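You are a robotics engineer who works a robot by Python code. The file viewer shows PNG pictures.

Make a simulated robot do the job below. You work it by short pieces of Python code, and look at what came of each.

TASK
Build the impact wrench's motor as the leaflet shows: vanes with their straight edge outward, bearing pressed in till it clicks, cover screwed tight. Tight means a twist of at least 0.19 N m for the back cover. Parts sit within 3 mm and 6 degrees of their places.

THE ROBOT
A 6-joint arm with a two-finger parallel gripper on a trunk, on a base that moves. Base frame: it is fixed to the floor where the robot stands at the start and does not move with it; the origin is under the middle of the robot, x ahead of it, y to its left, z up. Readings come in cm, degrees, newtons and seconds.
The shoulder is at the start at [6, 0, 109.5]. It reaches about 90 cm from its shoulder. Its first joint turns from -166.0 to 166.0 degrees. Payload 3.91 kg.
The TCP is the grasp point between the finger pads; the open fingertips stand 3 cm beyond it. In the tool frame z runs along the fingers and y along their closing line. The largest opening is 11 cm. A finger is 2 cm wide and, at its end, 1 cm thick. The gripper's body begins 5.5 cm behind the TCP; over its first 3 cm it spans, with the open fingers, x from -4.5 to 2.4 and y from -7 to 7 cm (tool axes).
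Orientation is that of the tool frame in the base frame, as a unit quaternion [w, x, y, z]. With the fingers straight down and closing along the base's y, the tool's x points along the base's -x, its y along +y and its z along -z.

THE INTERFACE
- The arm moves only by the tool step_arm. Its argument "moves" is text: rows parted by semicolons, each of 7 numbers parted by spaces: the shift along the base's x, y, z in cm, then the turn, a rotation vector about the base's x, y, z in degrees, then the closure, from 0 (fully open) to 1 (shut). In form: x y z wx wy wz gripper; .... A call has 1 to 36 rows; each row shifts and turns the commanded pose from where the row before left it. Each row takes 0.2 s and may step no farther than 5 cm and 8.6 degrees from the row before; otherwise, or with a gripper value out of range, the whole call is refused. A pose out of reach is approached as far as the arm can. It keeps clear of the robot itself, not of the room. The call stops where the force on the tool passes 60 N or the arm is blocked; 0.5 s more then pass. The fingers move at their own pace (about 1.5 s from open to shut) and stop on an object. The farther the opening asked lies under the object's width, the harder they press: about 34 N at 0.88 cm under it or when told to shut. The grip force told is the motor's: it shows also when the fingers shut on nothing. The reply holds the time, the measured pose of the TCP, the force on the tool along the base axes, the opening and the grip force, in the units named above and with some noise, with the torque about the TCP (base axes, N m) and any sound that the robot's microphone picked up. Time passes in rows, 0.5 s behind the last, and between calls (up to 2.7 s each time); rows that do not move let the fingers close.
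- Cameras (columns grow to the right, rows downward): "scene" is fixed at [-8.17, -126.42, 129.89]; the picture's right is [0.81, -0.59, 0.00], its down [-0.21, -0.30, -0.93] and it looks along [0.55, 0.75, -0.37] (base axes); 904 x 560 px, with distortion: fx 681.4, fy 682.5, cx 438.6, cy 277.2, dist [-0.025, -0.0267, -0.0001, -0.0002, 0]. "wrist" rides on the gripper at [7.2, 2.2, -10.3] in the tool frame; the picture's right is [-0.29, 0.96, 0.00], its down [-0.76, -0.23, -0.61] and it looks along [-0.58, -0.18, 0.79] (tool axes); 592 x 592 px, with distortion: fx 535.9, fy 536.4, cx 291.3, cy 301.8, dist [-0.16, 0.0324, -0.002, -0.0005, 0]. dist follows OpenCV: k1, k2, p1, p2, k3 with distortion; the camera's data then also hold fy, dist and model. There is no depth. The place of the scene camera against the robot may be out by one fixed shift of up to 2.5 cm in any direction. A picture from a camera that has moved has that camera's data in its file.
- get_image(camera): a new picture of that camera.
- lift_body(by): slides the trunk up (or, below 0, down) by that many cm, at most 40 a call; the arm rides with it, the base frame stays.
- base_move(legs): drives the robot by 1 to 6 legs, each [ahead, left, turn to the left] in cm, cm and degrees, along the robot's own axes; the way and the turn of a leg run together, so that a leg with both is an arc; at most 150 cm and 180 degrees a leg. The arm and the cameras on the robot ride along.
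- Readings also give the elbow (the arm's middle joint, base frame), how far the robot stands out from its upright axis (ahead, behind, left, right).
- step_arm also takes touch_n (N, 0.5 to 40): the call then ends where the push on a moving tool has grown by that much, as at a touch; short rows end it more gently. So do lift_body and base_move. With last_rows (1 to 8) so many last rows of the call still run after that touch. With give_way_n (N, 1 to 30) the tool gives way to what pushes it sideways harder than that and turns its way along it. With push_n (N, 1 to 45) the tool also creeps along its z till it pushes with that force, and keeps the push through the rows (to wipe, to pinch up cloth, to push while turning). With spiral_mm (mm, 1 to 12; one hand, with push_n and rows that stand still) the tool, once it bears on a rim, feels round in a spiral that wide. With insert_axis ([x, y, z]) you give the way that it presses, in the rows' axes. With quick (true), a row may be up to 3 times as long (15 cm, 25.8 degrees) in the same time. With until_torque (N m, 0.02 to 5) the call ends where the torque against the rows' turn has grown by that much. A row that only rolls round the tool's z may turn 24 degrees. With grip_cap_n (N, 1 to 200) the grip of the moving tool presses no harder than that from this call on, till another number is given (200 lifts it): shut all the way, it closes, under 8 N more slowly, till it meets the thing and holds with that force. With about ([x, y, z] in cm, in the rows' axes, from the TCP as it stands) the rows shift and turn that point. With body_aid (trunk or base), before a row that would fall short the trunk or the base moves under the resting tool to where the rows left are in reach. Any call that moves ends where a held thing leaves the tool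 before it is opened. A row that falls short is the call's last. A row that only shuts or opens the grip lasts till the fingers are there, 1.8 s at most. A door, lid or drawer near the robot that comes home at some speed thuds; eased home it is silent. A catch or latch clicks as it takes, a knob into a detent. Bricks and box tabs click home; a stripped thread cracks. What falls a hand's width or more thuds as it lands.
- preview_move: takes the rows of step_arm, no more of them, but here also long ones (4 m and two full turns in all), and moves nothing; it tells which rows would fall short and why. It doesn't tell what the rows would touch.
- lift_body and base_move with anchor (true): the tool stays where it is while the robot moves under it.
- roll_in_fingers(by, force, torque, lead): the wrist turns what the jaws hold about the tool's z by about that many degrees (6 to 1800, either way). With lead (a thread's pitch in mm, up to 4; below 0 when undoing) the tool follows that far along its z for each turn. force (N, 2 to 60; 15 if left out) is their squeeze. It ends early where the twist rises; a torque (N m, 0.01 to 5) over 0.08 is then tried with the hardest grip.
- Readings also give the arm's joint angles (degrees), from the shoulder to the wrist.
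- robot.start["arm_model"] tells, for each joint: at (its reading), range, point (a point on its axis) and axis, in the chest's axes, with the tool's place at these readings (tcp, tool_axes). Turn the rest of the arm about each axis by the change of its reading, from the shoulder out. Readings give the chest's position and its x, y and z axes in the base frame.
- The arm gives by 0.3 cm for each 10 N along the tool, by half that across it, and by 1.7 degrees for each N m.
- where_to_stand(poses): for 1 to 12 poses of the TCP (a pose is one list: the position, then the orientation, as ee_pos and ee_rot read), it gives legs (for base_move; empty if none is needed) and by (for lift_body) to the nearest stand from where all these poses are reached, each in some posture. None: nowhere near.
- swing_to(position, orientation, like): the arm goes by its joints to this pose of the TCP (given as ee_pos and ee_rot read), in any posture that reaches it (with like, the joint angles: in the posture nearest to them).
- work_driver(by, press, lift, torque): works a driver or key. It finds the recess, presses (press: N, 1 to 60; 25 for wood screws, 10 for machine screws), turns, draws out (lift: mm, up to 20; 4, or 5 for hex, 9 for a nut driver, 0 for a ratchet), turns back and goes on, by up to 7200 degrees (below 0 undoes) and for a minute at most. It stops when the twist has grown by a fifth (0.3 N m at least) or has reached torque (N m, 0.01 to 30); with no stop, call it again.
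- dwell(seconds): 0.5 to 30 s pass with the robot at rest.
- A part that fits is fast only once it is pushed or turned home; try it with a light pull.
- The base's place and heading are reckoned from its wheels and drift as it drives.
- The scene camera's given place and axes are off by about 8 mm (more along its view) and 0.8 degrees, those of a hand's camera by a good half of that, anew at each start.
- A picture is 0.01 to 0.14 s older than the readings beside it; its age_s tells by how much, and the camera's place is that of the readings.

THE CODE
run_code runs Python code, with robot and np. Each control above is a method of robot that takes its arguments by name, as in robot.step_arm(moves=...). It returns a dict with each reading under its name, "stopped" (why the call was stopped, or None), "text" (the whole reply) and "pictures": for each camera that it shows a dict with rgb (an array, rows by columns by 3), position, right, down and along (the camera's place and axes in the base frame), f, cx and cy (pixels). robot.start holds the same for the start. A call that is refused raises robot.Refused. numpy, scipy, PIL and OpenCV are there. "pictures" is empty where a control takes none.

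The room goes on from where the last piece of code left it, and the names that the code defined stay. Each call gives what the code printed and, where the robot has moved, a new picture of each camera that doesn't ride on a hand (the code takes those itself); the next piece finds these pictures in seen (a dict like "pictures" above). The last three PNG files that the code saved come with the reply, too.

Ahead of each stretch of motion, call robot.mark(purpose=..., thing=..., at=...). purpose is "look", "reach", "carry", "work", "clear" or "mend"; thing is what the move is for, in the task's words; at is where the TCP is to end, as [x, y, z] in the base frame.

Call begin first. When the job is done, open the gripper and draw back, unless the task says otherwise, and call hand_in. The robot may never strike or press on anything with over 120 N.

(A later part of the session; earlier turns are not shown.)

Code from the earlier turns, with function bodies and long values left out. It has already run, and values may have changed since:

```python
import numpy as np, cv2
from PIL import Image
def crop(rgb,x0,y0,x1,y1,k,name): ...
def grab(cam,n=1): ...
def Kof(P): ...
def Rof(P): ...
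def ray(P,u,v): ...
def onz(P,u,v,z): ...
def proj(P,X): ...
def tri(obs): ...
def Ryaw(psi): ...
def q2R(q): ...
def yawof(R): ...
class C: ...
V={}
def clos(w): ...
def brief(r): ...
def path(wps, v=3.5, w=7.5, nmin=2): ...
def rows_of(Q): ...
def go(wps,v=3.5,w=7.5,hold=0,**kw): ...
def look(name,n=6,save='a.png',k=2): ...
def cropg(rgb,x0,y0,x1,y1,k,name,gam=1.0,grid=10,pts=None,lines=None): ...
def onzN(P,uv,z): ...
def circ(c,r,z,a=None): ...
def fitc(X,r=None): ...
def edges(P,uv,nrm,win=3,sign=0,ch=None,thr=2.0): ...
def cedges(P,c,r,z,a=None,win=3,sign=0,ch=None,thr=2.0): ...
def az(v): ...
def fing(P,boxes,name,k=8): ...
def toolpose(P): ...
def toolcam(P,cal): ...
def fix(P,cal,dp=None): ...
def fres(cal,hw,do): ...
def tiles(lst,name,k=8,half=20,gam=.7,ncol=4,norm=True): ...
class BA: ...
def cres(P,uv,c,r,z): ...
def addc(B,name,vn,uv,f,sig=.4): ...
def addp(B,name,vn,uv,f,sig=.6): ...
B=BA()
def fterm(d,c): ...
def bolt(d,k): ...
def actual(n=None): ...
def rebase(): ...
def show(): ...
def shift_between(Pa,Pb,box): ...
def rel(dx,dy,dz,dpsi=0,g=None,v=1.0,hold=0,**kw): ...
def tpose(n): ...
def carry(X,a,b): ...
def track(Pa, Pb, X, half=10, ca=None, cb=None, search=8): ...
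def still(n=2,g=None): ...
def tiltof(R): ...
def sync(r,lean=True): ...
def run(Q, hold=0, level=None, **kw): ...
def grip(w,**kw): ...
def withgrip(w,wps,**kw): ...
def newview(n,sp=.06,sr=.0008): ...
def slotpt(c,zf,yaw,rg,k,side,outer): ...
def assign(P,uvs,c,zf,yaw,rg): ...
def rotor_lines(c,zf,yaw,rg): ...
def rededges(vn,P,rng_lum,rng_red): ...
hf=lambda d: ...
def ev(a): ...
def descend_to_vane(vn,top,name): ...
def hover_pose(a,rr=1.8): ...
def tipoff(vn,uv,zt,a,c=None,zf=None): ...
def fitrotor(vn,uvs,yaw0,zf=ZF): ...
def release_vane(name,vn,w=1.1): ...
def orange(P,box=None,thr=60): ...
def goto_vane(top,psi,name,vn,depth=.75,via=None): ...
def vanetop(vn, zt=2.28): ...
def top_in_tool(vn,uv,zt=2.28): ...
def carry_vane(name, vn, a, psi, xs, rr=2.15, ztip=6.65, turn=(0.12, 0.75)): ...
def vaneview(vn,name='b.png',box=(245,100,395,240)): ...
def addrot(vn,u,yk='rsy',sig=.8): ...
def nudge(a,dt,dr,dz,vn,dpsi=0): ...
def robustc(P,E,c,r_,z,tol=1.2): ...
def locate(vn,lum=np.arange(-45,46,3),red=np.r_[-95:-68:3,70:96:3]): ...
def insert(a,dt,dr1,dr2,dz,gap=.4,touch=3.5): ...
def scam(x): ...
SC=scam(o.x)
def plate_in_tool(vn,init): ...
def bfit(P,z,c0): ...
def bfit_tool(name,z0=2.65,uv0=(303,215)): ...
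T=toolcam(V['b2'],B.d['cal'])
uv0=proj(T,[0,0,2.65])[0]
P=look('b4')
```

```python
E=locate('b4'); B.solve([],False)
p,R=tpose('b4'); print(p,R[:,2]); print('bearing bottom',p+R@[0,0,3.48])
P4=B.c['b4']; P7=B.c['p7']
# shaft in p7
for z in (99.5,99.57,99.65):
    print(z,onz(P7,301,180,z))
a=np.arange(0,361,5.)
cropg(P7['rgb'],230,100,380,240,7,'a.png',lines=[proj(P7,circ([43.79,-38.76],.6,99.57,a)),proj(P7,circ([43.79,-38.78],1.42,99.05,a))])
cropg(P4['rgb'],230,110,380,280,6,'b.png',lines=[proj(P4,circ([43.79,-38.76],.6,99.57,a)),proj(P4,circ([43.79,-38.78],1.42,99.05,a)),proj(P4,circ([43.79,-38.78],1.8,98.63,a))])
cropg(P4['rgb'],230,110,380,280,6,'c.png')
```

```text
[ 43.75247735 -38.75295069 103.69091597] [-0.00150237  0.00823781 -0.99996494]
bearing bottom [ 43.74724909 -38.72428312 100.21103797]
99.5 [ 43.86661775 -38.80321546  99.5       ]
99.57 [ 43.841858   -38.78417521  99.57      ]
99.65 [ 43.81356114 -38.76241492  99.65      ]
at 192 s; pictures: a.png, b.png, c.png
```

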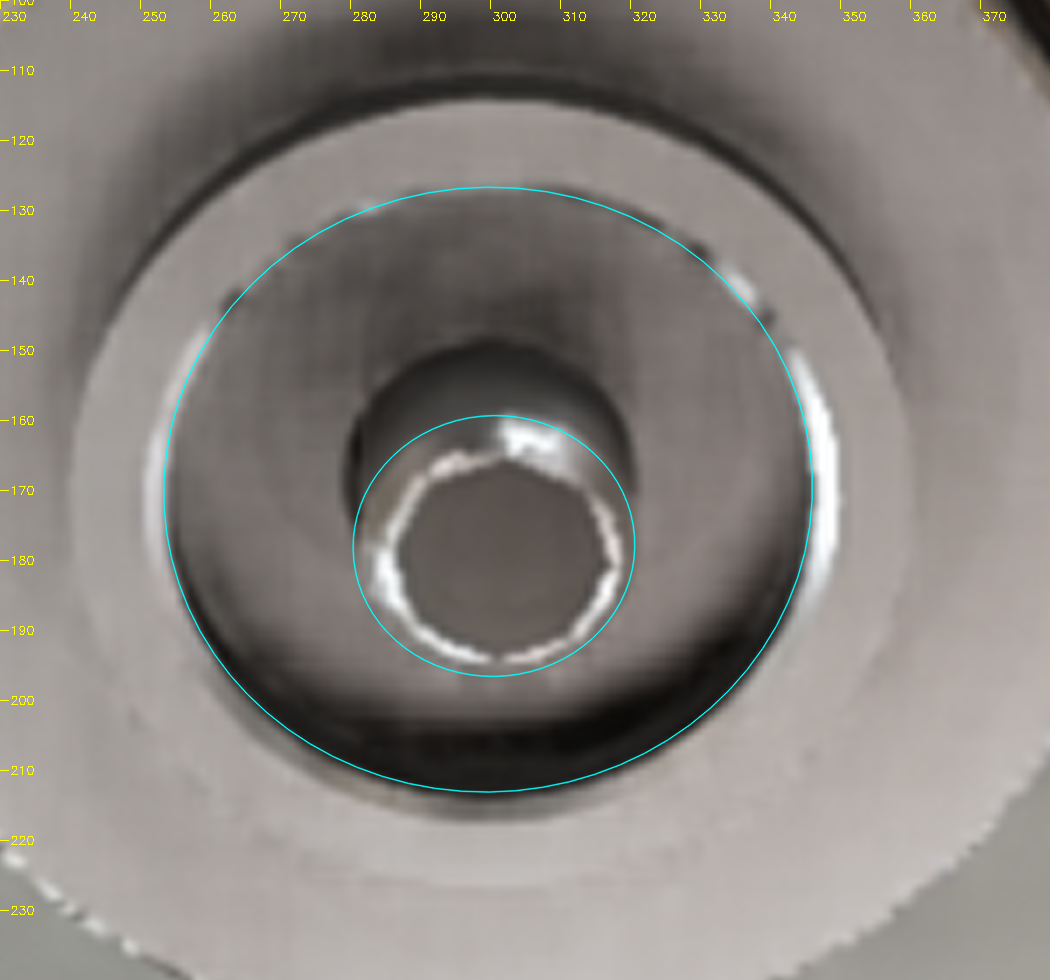

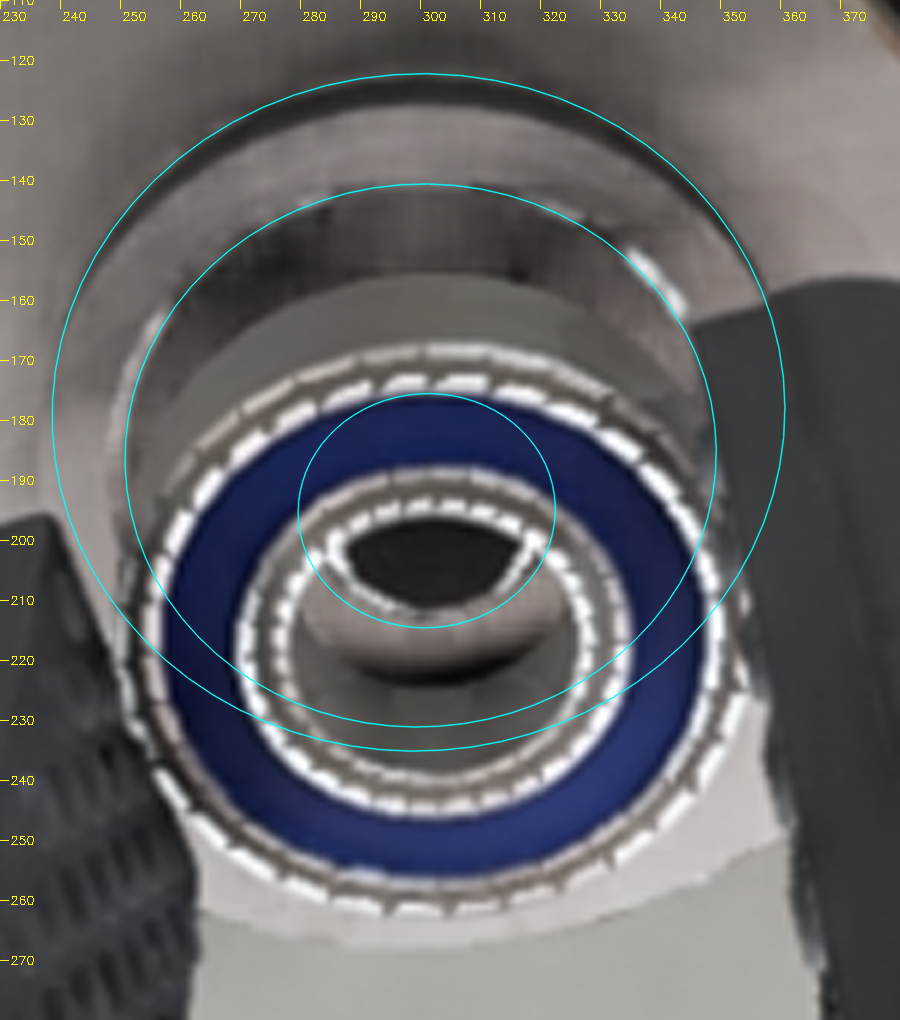

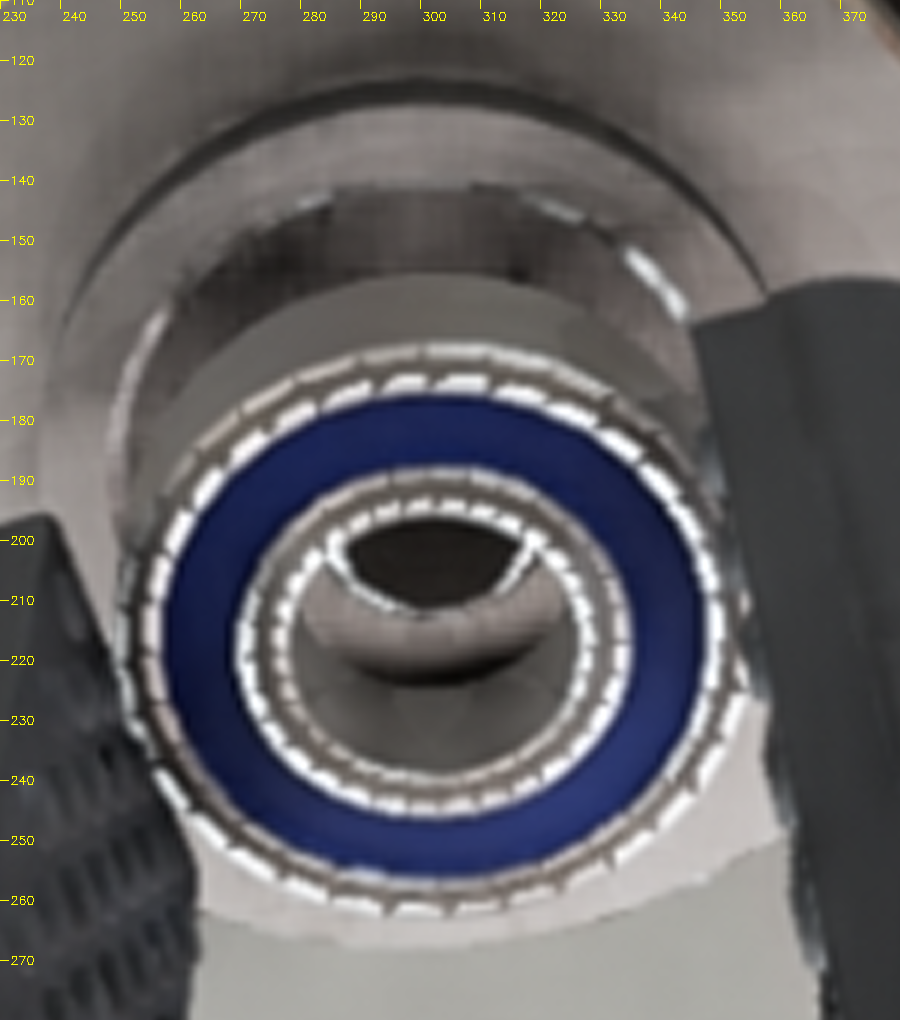

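```python
r=go([(43.83,-38.935,103.25,-22,1),(43.83,-38.935,102.05,-22,1)],v=0.25,touch_n=5)
P=look('b5')
out,o=bfit_tool('b5',2.68,uv0)
E=locate('b5'); B.solve([],False)
p,R=tpose('b5'); print(p,R[:,2]); print('bearing bottom',p+R@[0,0,3.48])
```

```text
t 194.2 pos [43.81, -38.71, 102.35] cmd [ 43.83 -38.94 102.32] yaw -21.90/-22.00 z [-0.0051  0.0051 -1.    ] F [-0.2, 1.4, 1.3] T [-0.03, 0.03, 0.02] open 2.65 gf 34.3 stop stopped in row 8: the force on the tool changed by as much as was asked; the commanded pose now lies on the row's line, as far along as the tool got
    joint angles: [18.9, 14.8, 0.0, 112.2, 0.4, 53.3, 2.9] | joints allow a turn about the tool's z of: [170.0, -170.0] | trunk travel left (down, up): [-53.5, 5.5] | heard: snap | stopped in row 8: the force on the tool changed by as much as was asked; the commanded pose now lies on the row's line, as far along as the tool got
b5 cam [ 37.91 -34.13 112.62] in tool [  7.25   2.08 -10.22] vs cmd [  7.29   2.24 -10.3 ]
[2.48  0.104 0.025 1.143 0.842 0.003]
[ 2.680e+00 -0.000e+00 -2.000e-03  1.162e+00  8.560e-01  3.000e-03]
[ 2.88  -0.105 -0.029  1.182  0.87   0.003]
[ 43.83702575 -38.76997681 102.25857099] [-0.00159365  0.00595595 -0.99998099]
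bearing bottom [ 43.83147984 -38.7492501   98.77863714]
at 194 s; pictures: scene, a.png
```

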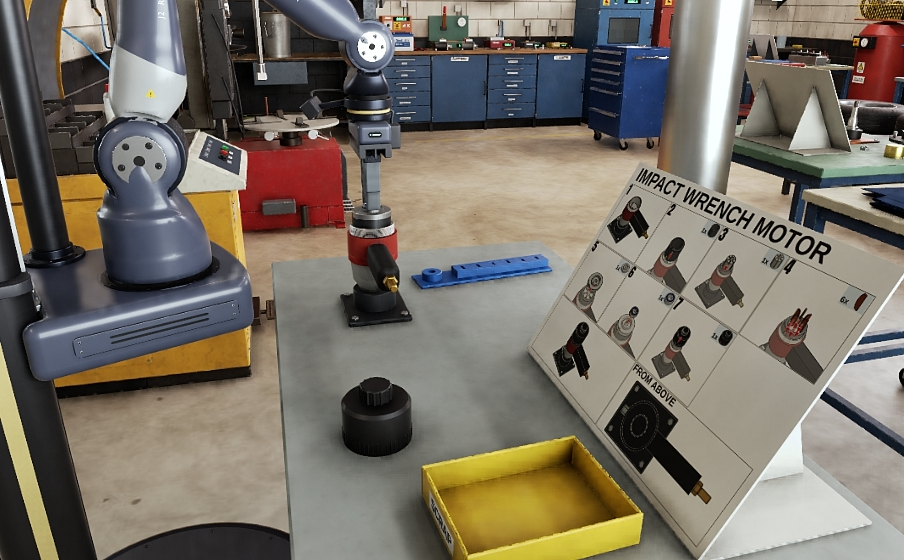

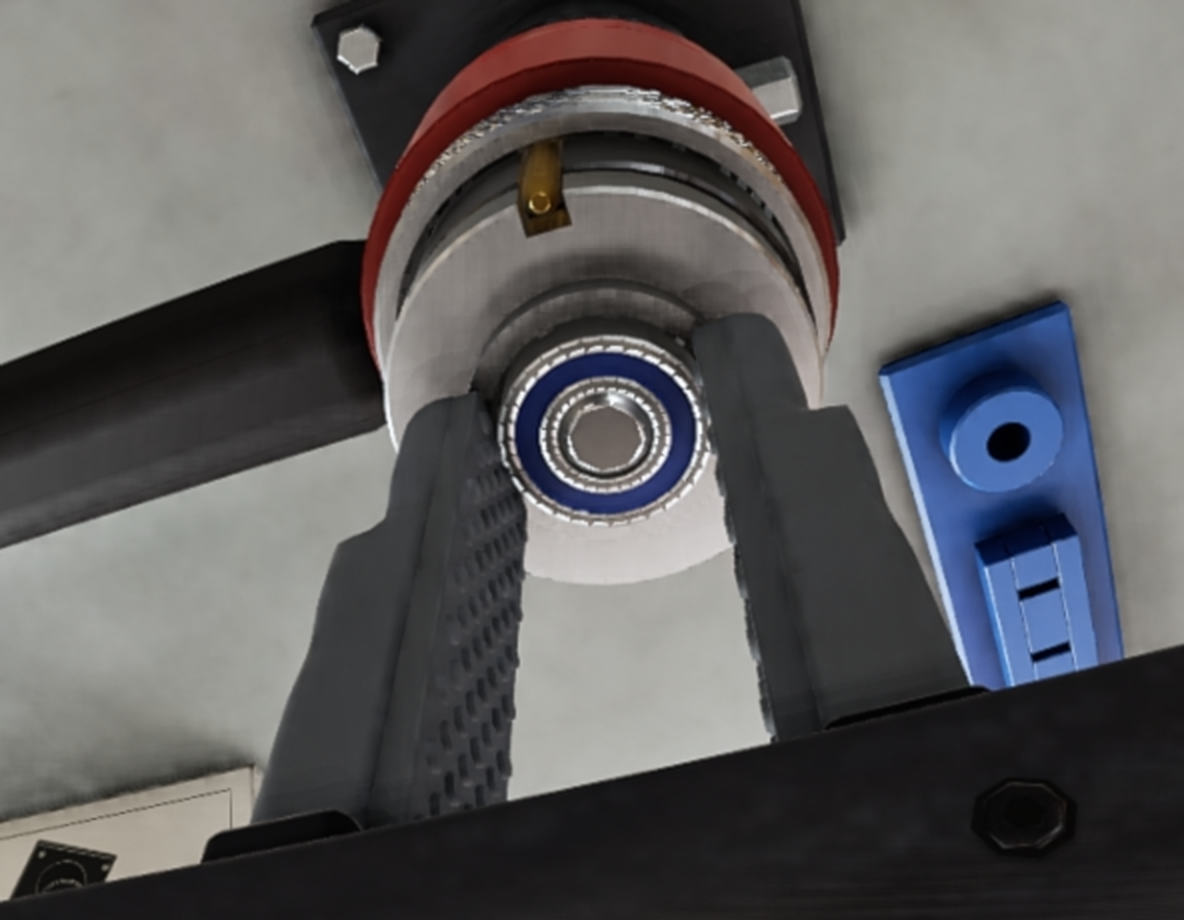

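```python
robot.mark(purpose='work',thing='bearing',at=[43.82,-38.8,102.1])
r=go([(43.82,-38.935,101.62,-22,1)],v=0.15,hold=2)
P=look('b6')
out,o=bfit_tool('b6',2.68,uv0)
E=locate('b6'); B.solve([],False)
p,R=tpose('b6'); print(p,R[:,2]); print('bearing bottom',p+R@[0,0,3.48])
```

```text
t 195.9 pos [43.81, -38.74, 102.32] cmd [ 43.82 -38.94 101.62] yaw -21.90/-22.00 z [-8.0e-04  6.3e-03 -1.0e+00] F [-2.2, -0.6, 19.7] T [-0.01, 0.07, 0.02] open 2.65 gf 34.2 stop None
    mean force: [-2.44, 0.77, 19.13] | joint angles: [18.9, 15.0, 0.0, 112.2, 0.4, 53.0, 2.9] | joints allow a turn about the tool's z of: [170.0, -170.0] | trunk travel left (down, up): [-53.5, 5.5]
b6 cam [ 37.93 -34.13 112.53] in tool [  7.21   2.14 -10.18] vs cmd [  7.26   2.25 -10.91]
[2.48  0.095 0.021 1.144 0.844 0.003]
[ 2.68  -0.01  -0.006  1.163  0.858  0.003]
[ 2.88  -0.115 -0.033  1.182  0.872  0.003]
[ 43.84411785 -38.80099618 102.21946005] [ 8.77924583e-04  4.87793208e-03 -9.99987717e-01]
bearing bottom [ 43.84717303 -38.78402097  98.73950279]
at 196 s; pictures: scene, a.png
```

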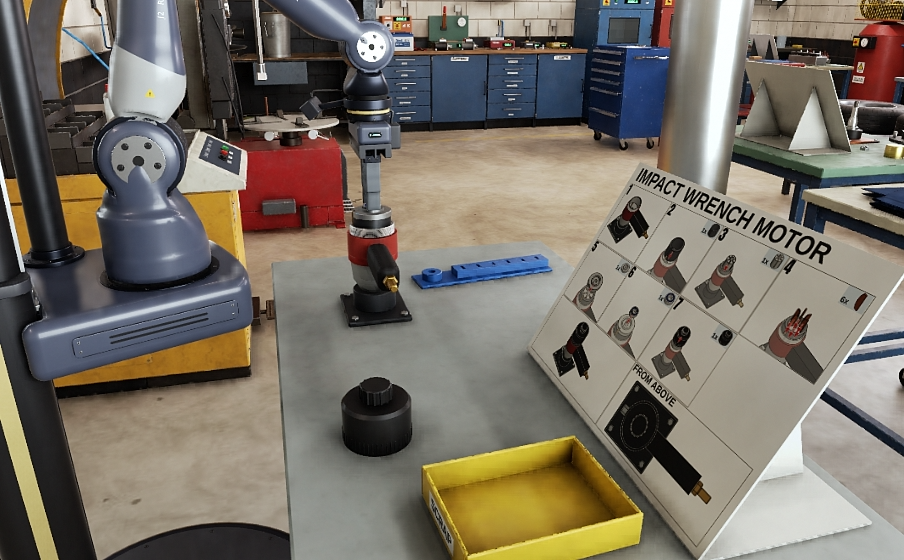

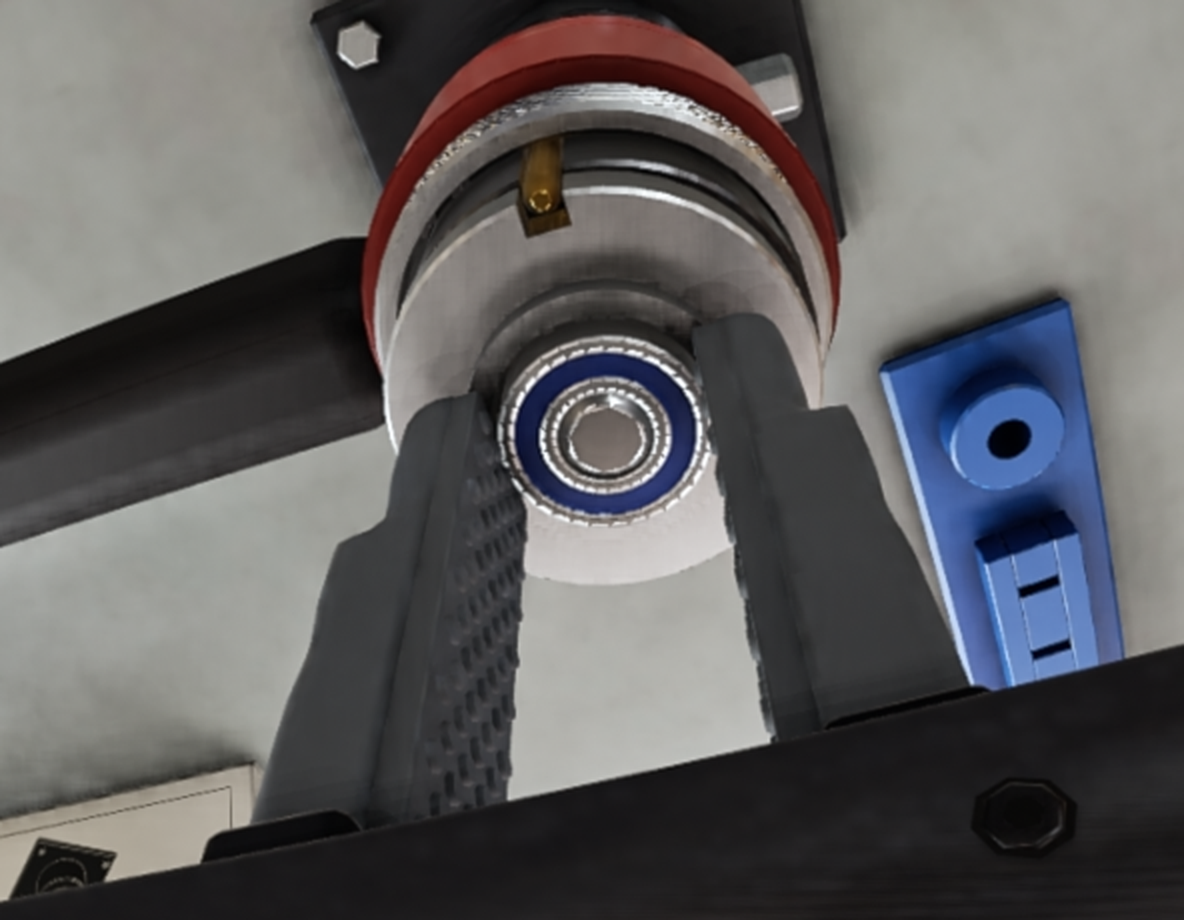

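```python
P7=B.c['p7']; P6=B.c['b6']
ca=az(P7['position'][:2]-[43.8,-38.78])
# p7: boss top outer edge (near side, dark->light), boss base, hole edge at floor
def onzs(P,E,z): return onzN(P,E,z)
c0=np.array([43.79,-38.78])
Eb=cedges(P7,c0,1.8,99.05,a=ca+np.arange(-60,61,4.),win=2.5,sign=-1,thr=3)
Eb2=cedges(P7,c0,1.8,99.05,a=ca+np.r_[80:150:4,210:280:4],win=2.5,sign=0,thr=.7)
Eh=cedges(P7,c0,.66,98.63,a=ca+np.arange(-90,91,6.),win=3,sign=1,thr=2)
cropg(P7['rgb'],230,100,380,240,7,'a.png',pts=np.r_[Eb,Eb2,Eh],lines=[proj(P7,circ(c0,1.44,98.63,ca+np.arange(120,241,4.)))])
print('boss',fitc(onzN(P7,np.r_[Eb,Eb2],99.05)))
for z in (98.5,98.63,98.75,98.85): print(z,'hole',fitc(onzN(P7,Eh,z)))
ca=az(P6['position'][:2]-[43.8,-38.78])
cropg(P6['rgb'],225,120,380,275,6.5,'b.png',gam=.7,lines=[proj(P6,circ(c0,1.8,99.05,np.arange(0,361,4.))),proj(P6,circ(c0,1.8,98.63,ca+np.arange(-70,71,4.)))])
cropg(P6['rgb'],225,120,380,275,6.5,'c.png',gam=.7)
for z in (99.4,99.5,99.6):
    o=bfit(P6,z,onz(P6,302.3,218.5,z)); print(z,[np.round(x,3) for x in o[:6]])
```

```text
boss (array([ 43.83594838, -38.80555944]), np.float64(1.8429158739268603), np.float64(0.002666848524584875))
98.5 hole (array([ 43.89656888, -38.85101444]), np.float64(0.662872695846797), np.float64(0.003089644211026754))
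98.63 hole (array([ 43.85319104, -38.81749376]), np.float64(0.6574682489757872), np.float64(0.0030667132353182636))
98.75 hole (array([ 43.81315001, -38.78655163]), np.float64(0.652479559746588), np.float64(0.003045517346745963))
98.85 hole (array([ 43.77978253, -38.76076655]), np.float64(0.6483223416545362), np.float64(0.0030278329941288984))
99.4 [array([ 43.914, -38.84 ]), np.float64(1.176), np.float64(0.003), array([ 43.909, -38.842]), np.float64(0.867), np.float64(0.004)]
99.5 [array([ 43.871, -38.809]), np.float64(1.166), np.float64(0.003), array([ 43.865, -38.81 ]), np.float64(0.86), np.float64(0.004)]
99.6 [array([ 43.827, -38.777]), np.float64(1.157), np.float64(0.003), array([ 43.822, -38.779]), np.float64(0.853), np.float64(0.004)]
at 196 s; pictures: a.png, b.png, c.png
```

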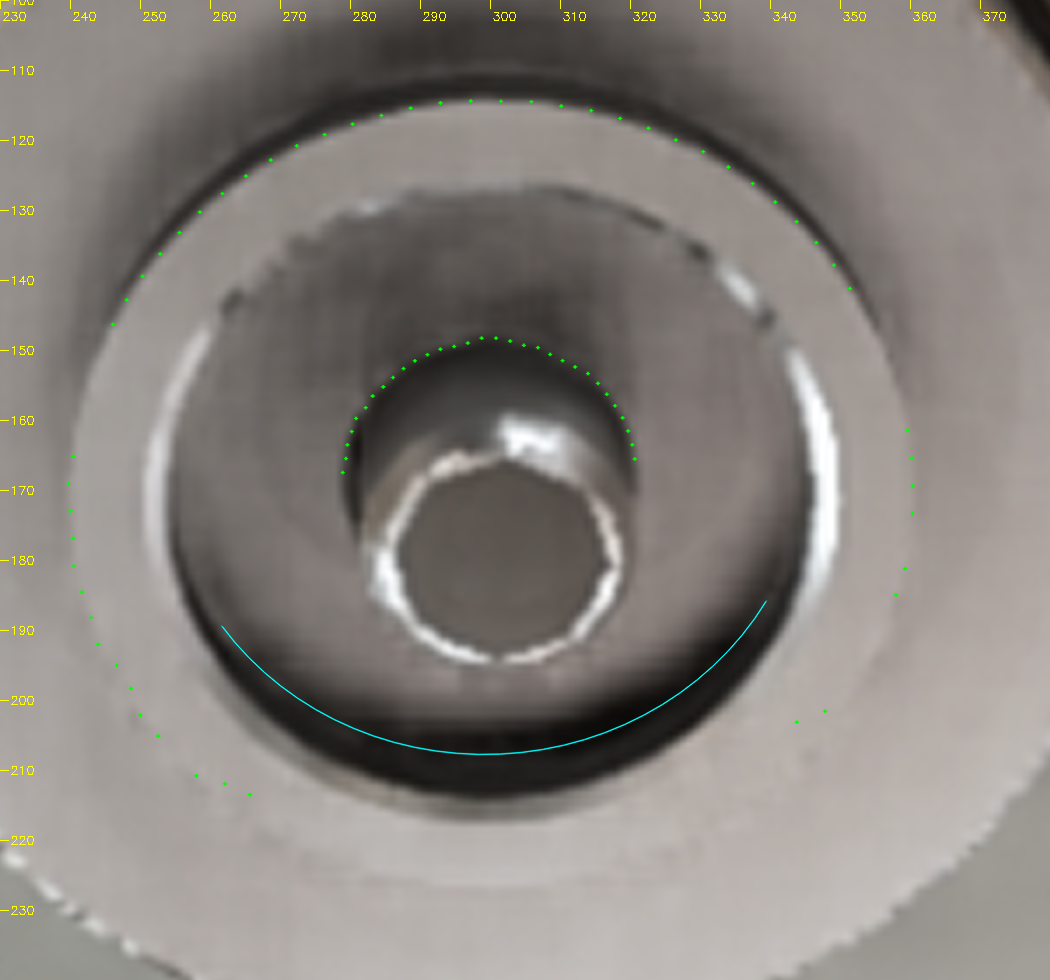

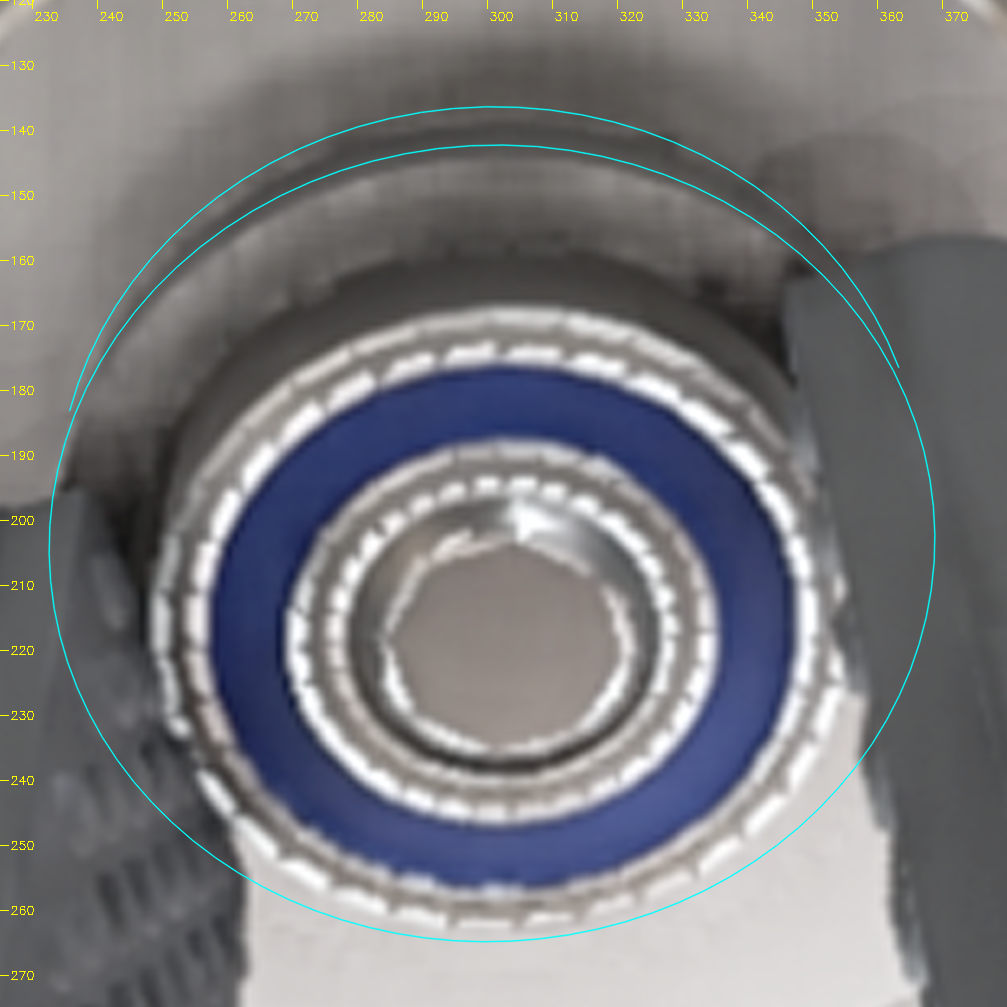

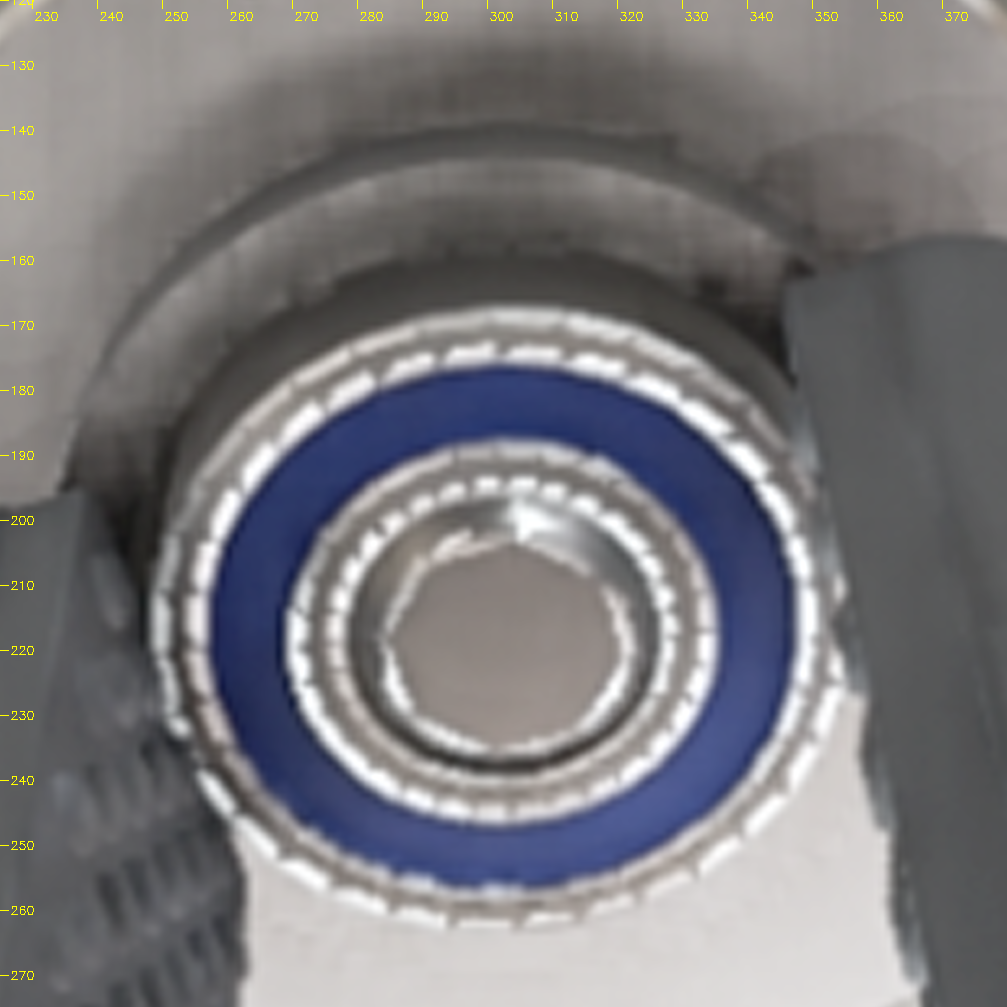

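```python
ca=az(P6['position'][:2]-[43.8,-38.78])
c1=np.array([43.88,-38.83])
Eb=cedges(P6,c1,1.843,99.05,a=ca+np.arange(-70,41,3.),win=2.5,sign=-1,thr=2)
cb=fitc(onzN(P6,Eb,99.05),1.843); print('boss centre now',cb, fitc(onzN(P6,Eb,99.05)))
for z in (99.4,99.45,99.5,99.55,99.6):
    o=bfit(P6,z,onz(P6,302.3,218.5,z)); print(z,np.round((o[0]+o[3])/2-cb[0],3))
cropg(P6['rgb'],225,120,380,275,6.5,'b.png',gam=.7,pts=Eb)
S=grab('scene',10); cropg(S['rgb'],340,180,405,245,14,'a.png',gam=.7)
```

```text
boss centre now (array([ 43.88406008, -38.80969296]), 1.843, np.float64(0.001766560277760787)) (array([ 43.88204343, -38.80828585]), np.float64(1.8407155787875014), np.float64(0.0017511861104173576))
99.4 [ 0.028 -0.031]
99.45 [ 0.006 -0.016]
99.5 [-0.016  0.   ]
99.55 [-0.038  0.016]
99.6 [-0.06   0.032]
at 196 s; pictures: b.png, a.png
```

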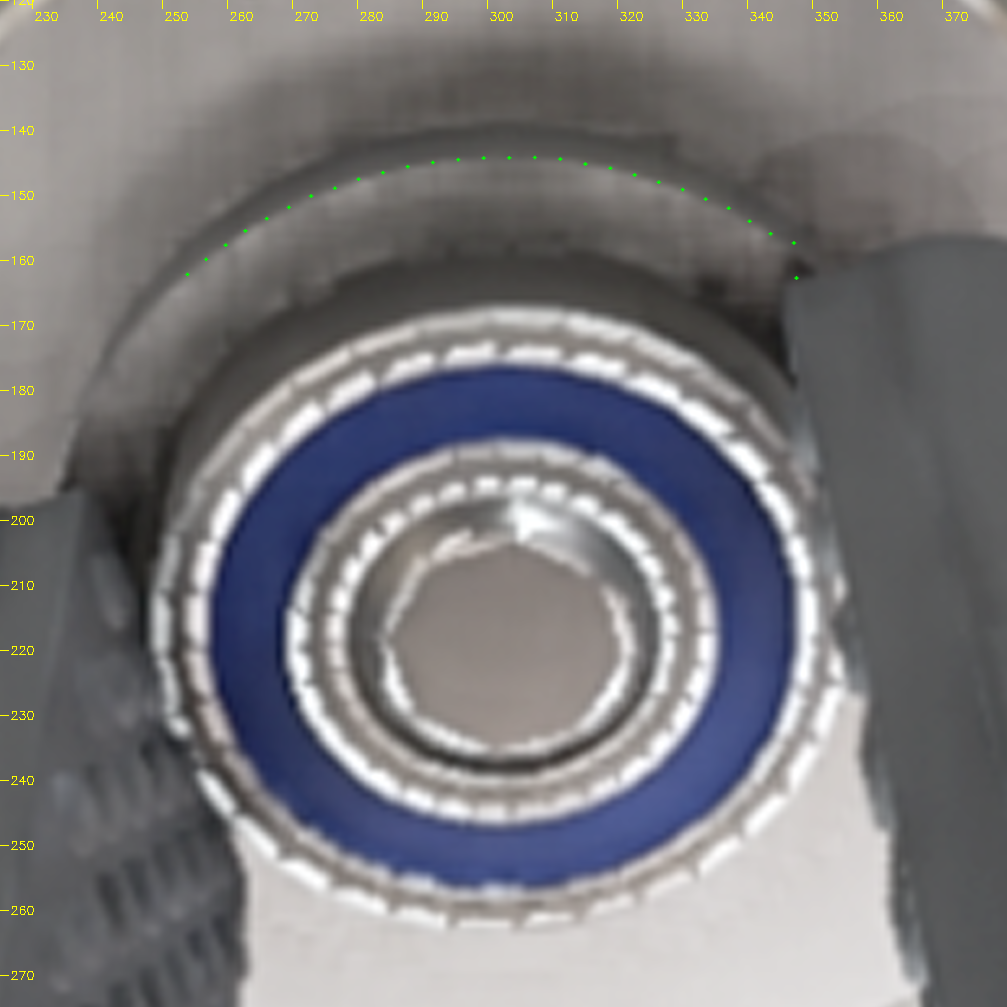

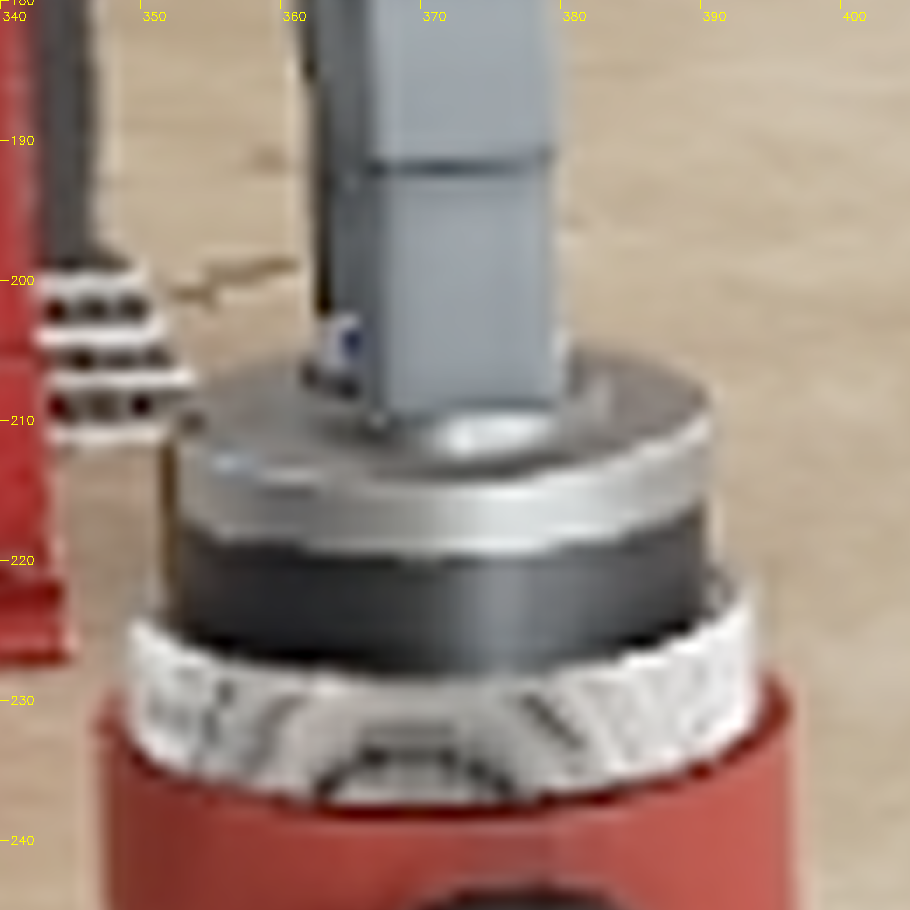

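```python
robot.mark(purpose='work',thing='bearing',at=[43.82,-38.8,102.5])
r=go([(43.82,-38.935,102.53,-22,1)],v=0.3,hold=3)
P=look('b7',save=None)
out,o=bfit_tool('b7',2.68,uv0)
E=locate('b7'); B.solve([],False)
p,R=tpose('b7'); print(p,R[:,2]); print('bearing bottom',p+R@[0,0,3.48])
a=cropg(V['b6']['rgb'],170,0,440,300,2.6,None,gam=.8); b=cropg(V['b7']['rgb'],170,0,440,300,2.6,None,gam=.8)
Image.fromarray(np.hstack([a,b])).save('a.png')
S2=grab('scene',10); Image.fromarray(np.hstack([cropg(S['rgb'],340,180,405,245,10,None,gam=.7),cropg(S2['rgb'],340,180,405,245,10,None,gam=.7)])).save('b.png')
```

```text
t 197.6 pos [43.97, -38.74, 102.53] cmd [ 43.82 -38.94 102.53] yaw -21.90/-22.00 z [-4.0e-04  8.2e-03 -1.0e+00] F [-0.8, 0.7, -1.2] T [0.03, 0.03, 0.02] open 2.65 gf 34.8 stop None
    mean force: [-0.22, 0.98, -1.13] | joint angles: [18.9, 14.5, 0.0, 112.1, 0.5, 53.6, 2.8] | joints allow a turn about the tool's z of: [170.0, -170.0] | trunk travel left (down, up): [-53.5, 5.5]
b7 cam [ 37.92 -34.17 112.84] in tool [  7.35   2.06 -10.27] vs cmd [  7.26   2.21 -10.31]
[2.48  0.096 0.022 1.145 0.843 0.003]
[ 2.68  -0.009 -0.005  1.164  0.857  0.003]
[ 2.88  -0.114 -0.032  1.183  0.871  0.003]
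[ 43.82705828 -38.77625431 102.46584475] [-2.60020418e-04  6.17994747e-03 -9.99980870e-01]
bearing bottom [ 43.82615341 -38.75474809  98.98591132]
at 198 s; pictures: scene, a.png, b.png
```

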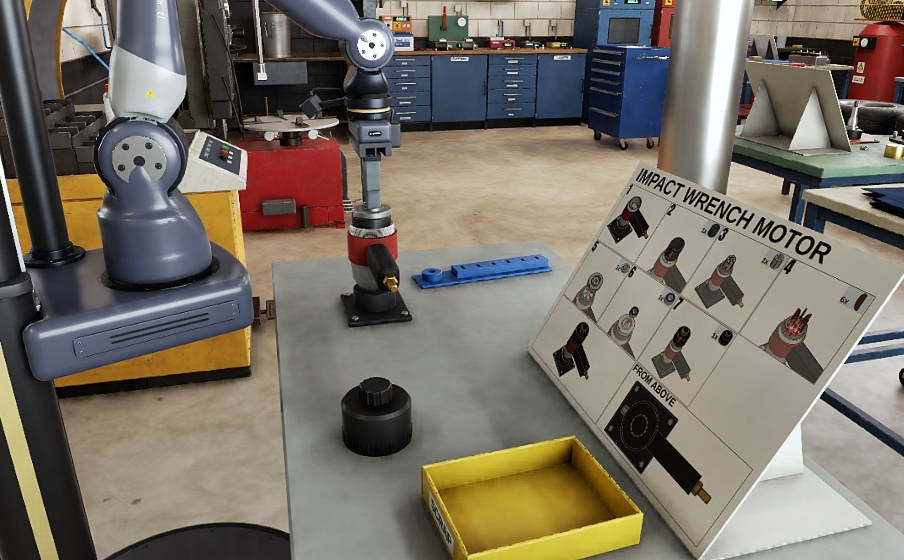

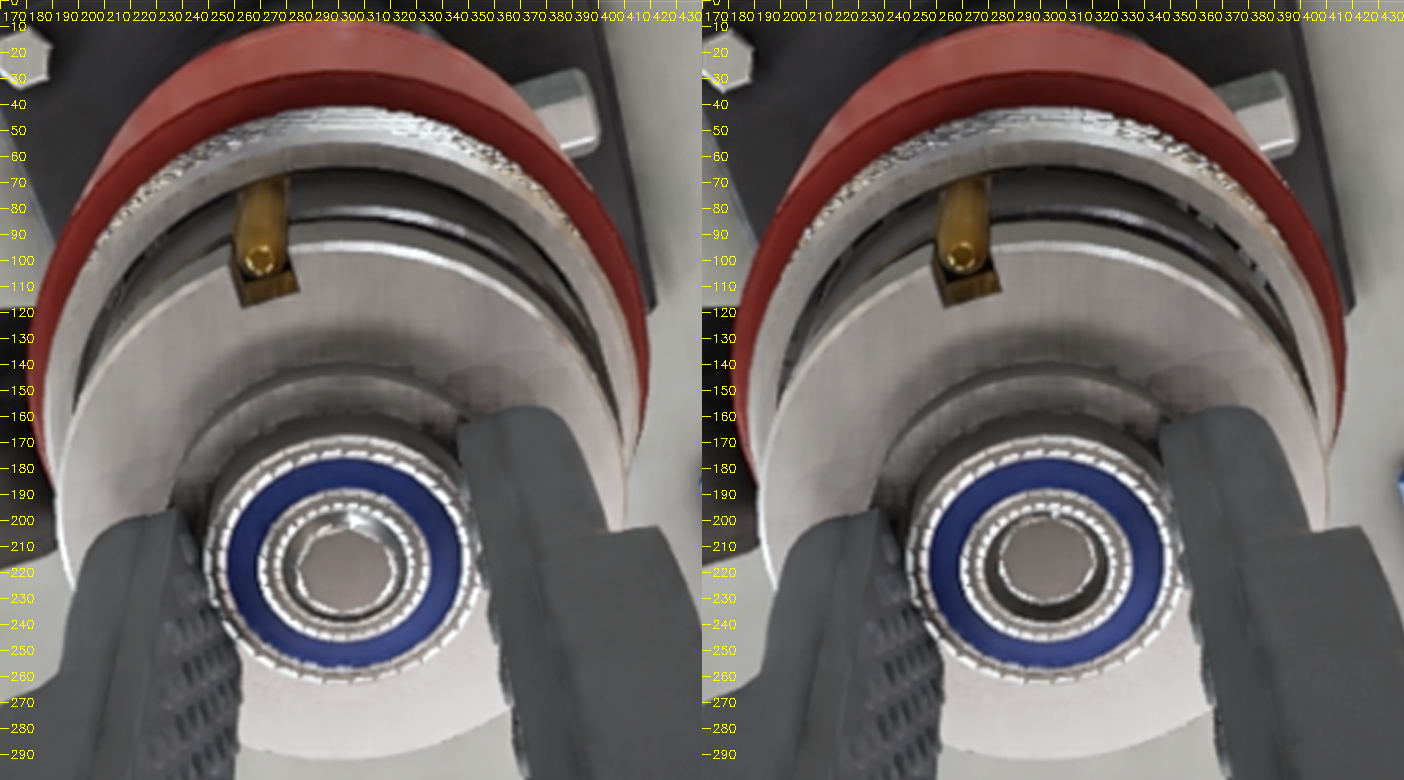

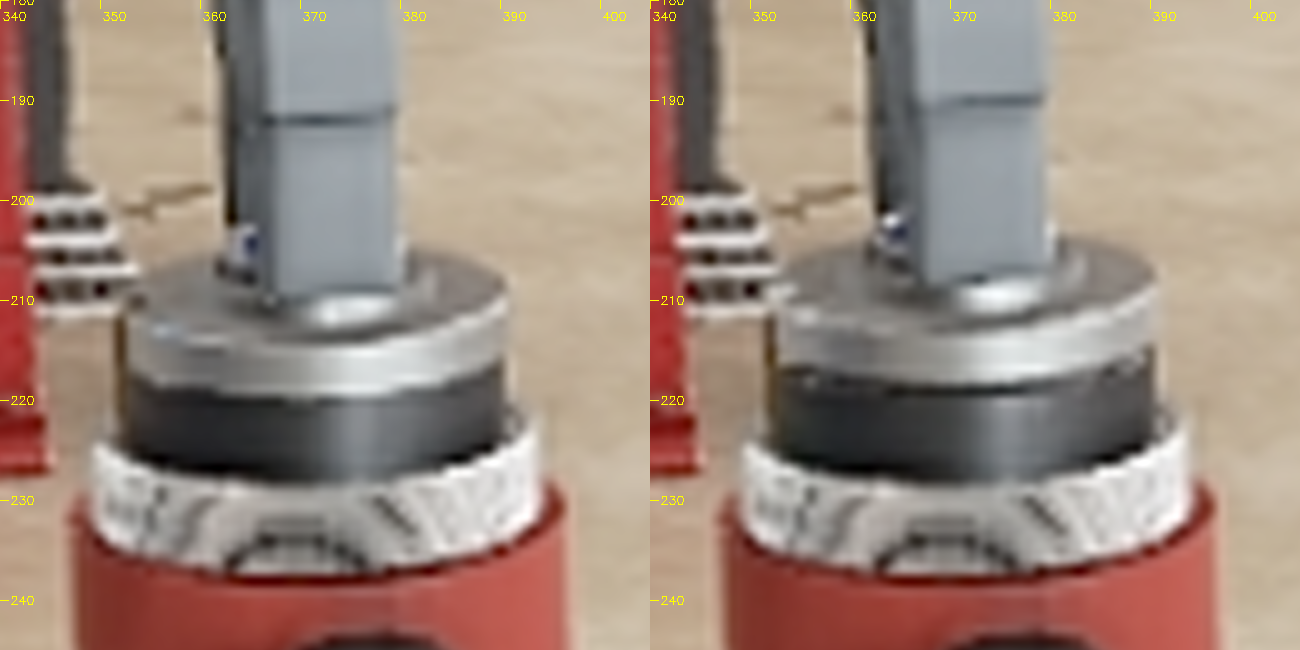

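```python
r=go([(43.82,-38.935,102.15,-22,1)],v=0.2,hold=2)
P=look('b8',save=None)
E=locate('b8'); B.solve([],False)
p,R=tpose('b8'); print(p,R[:,2]); print('bearing bottom',p+R@[0,0,3.48])
S=grab('scene',12)
a=np.arange(0,361,5.); cc=[25.3,-69.3]
cropg(S['rgb'],330,365,425,465,10,'a.png',gam=.5)
cropg(S['rgb'],330,365,425,465,10,'b.png',gam=.5,lines=[proj(SC,circ(cc,3.9,82.05,a)),proj(SC,circ(cc,3.9,86.85,a)),proj(SC,circ(cc,1.8,88.55,a)),proj(SC,circ(cc,1.8,86.85,a))])
cropg(S['rgb'],520,160,904,560,3,'c.png',gam=.8,grid=0)
```

```text
t 198.9 pos [43.98, -38.7, 102.27] cmd [ 43.82 -38.94 102.15] yaw -21.90/-22.00 z [-4.0e-04  8.2e-03 -1.0e+00] F [-0.6, 1.3, 2.6] T [0.02, 0.03, -0.01] open 2.65 gf 33.9 stop None
    mean force: [-0.11, 0.46, 3.31] | joint angles: [19.0, 14.8, 0.0, 112.2, 0.5, 53.1, 2.7] | joints allow a turn about the tool's z of: [170.0, -170.0] | trunk travel left (down, up): [-53.5, 5.5]
b8 cam [ 37.95 -34.16 112.62] in tool [  7.32   2.04 -10.31] vs cmd [  7.23   2.23 -10.47]
[ 43.81429923 -38.8135596  102.23472726] [-0.00179321  0.00660685 -0.99997657]
bearing bottom [ 43.80805886 -38.79056775  98.75480881]
at 199 s; pictures: scene, a.png, b.png, c.png
```

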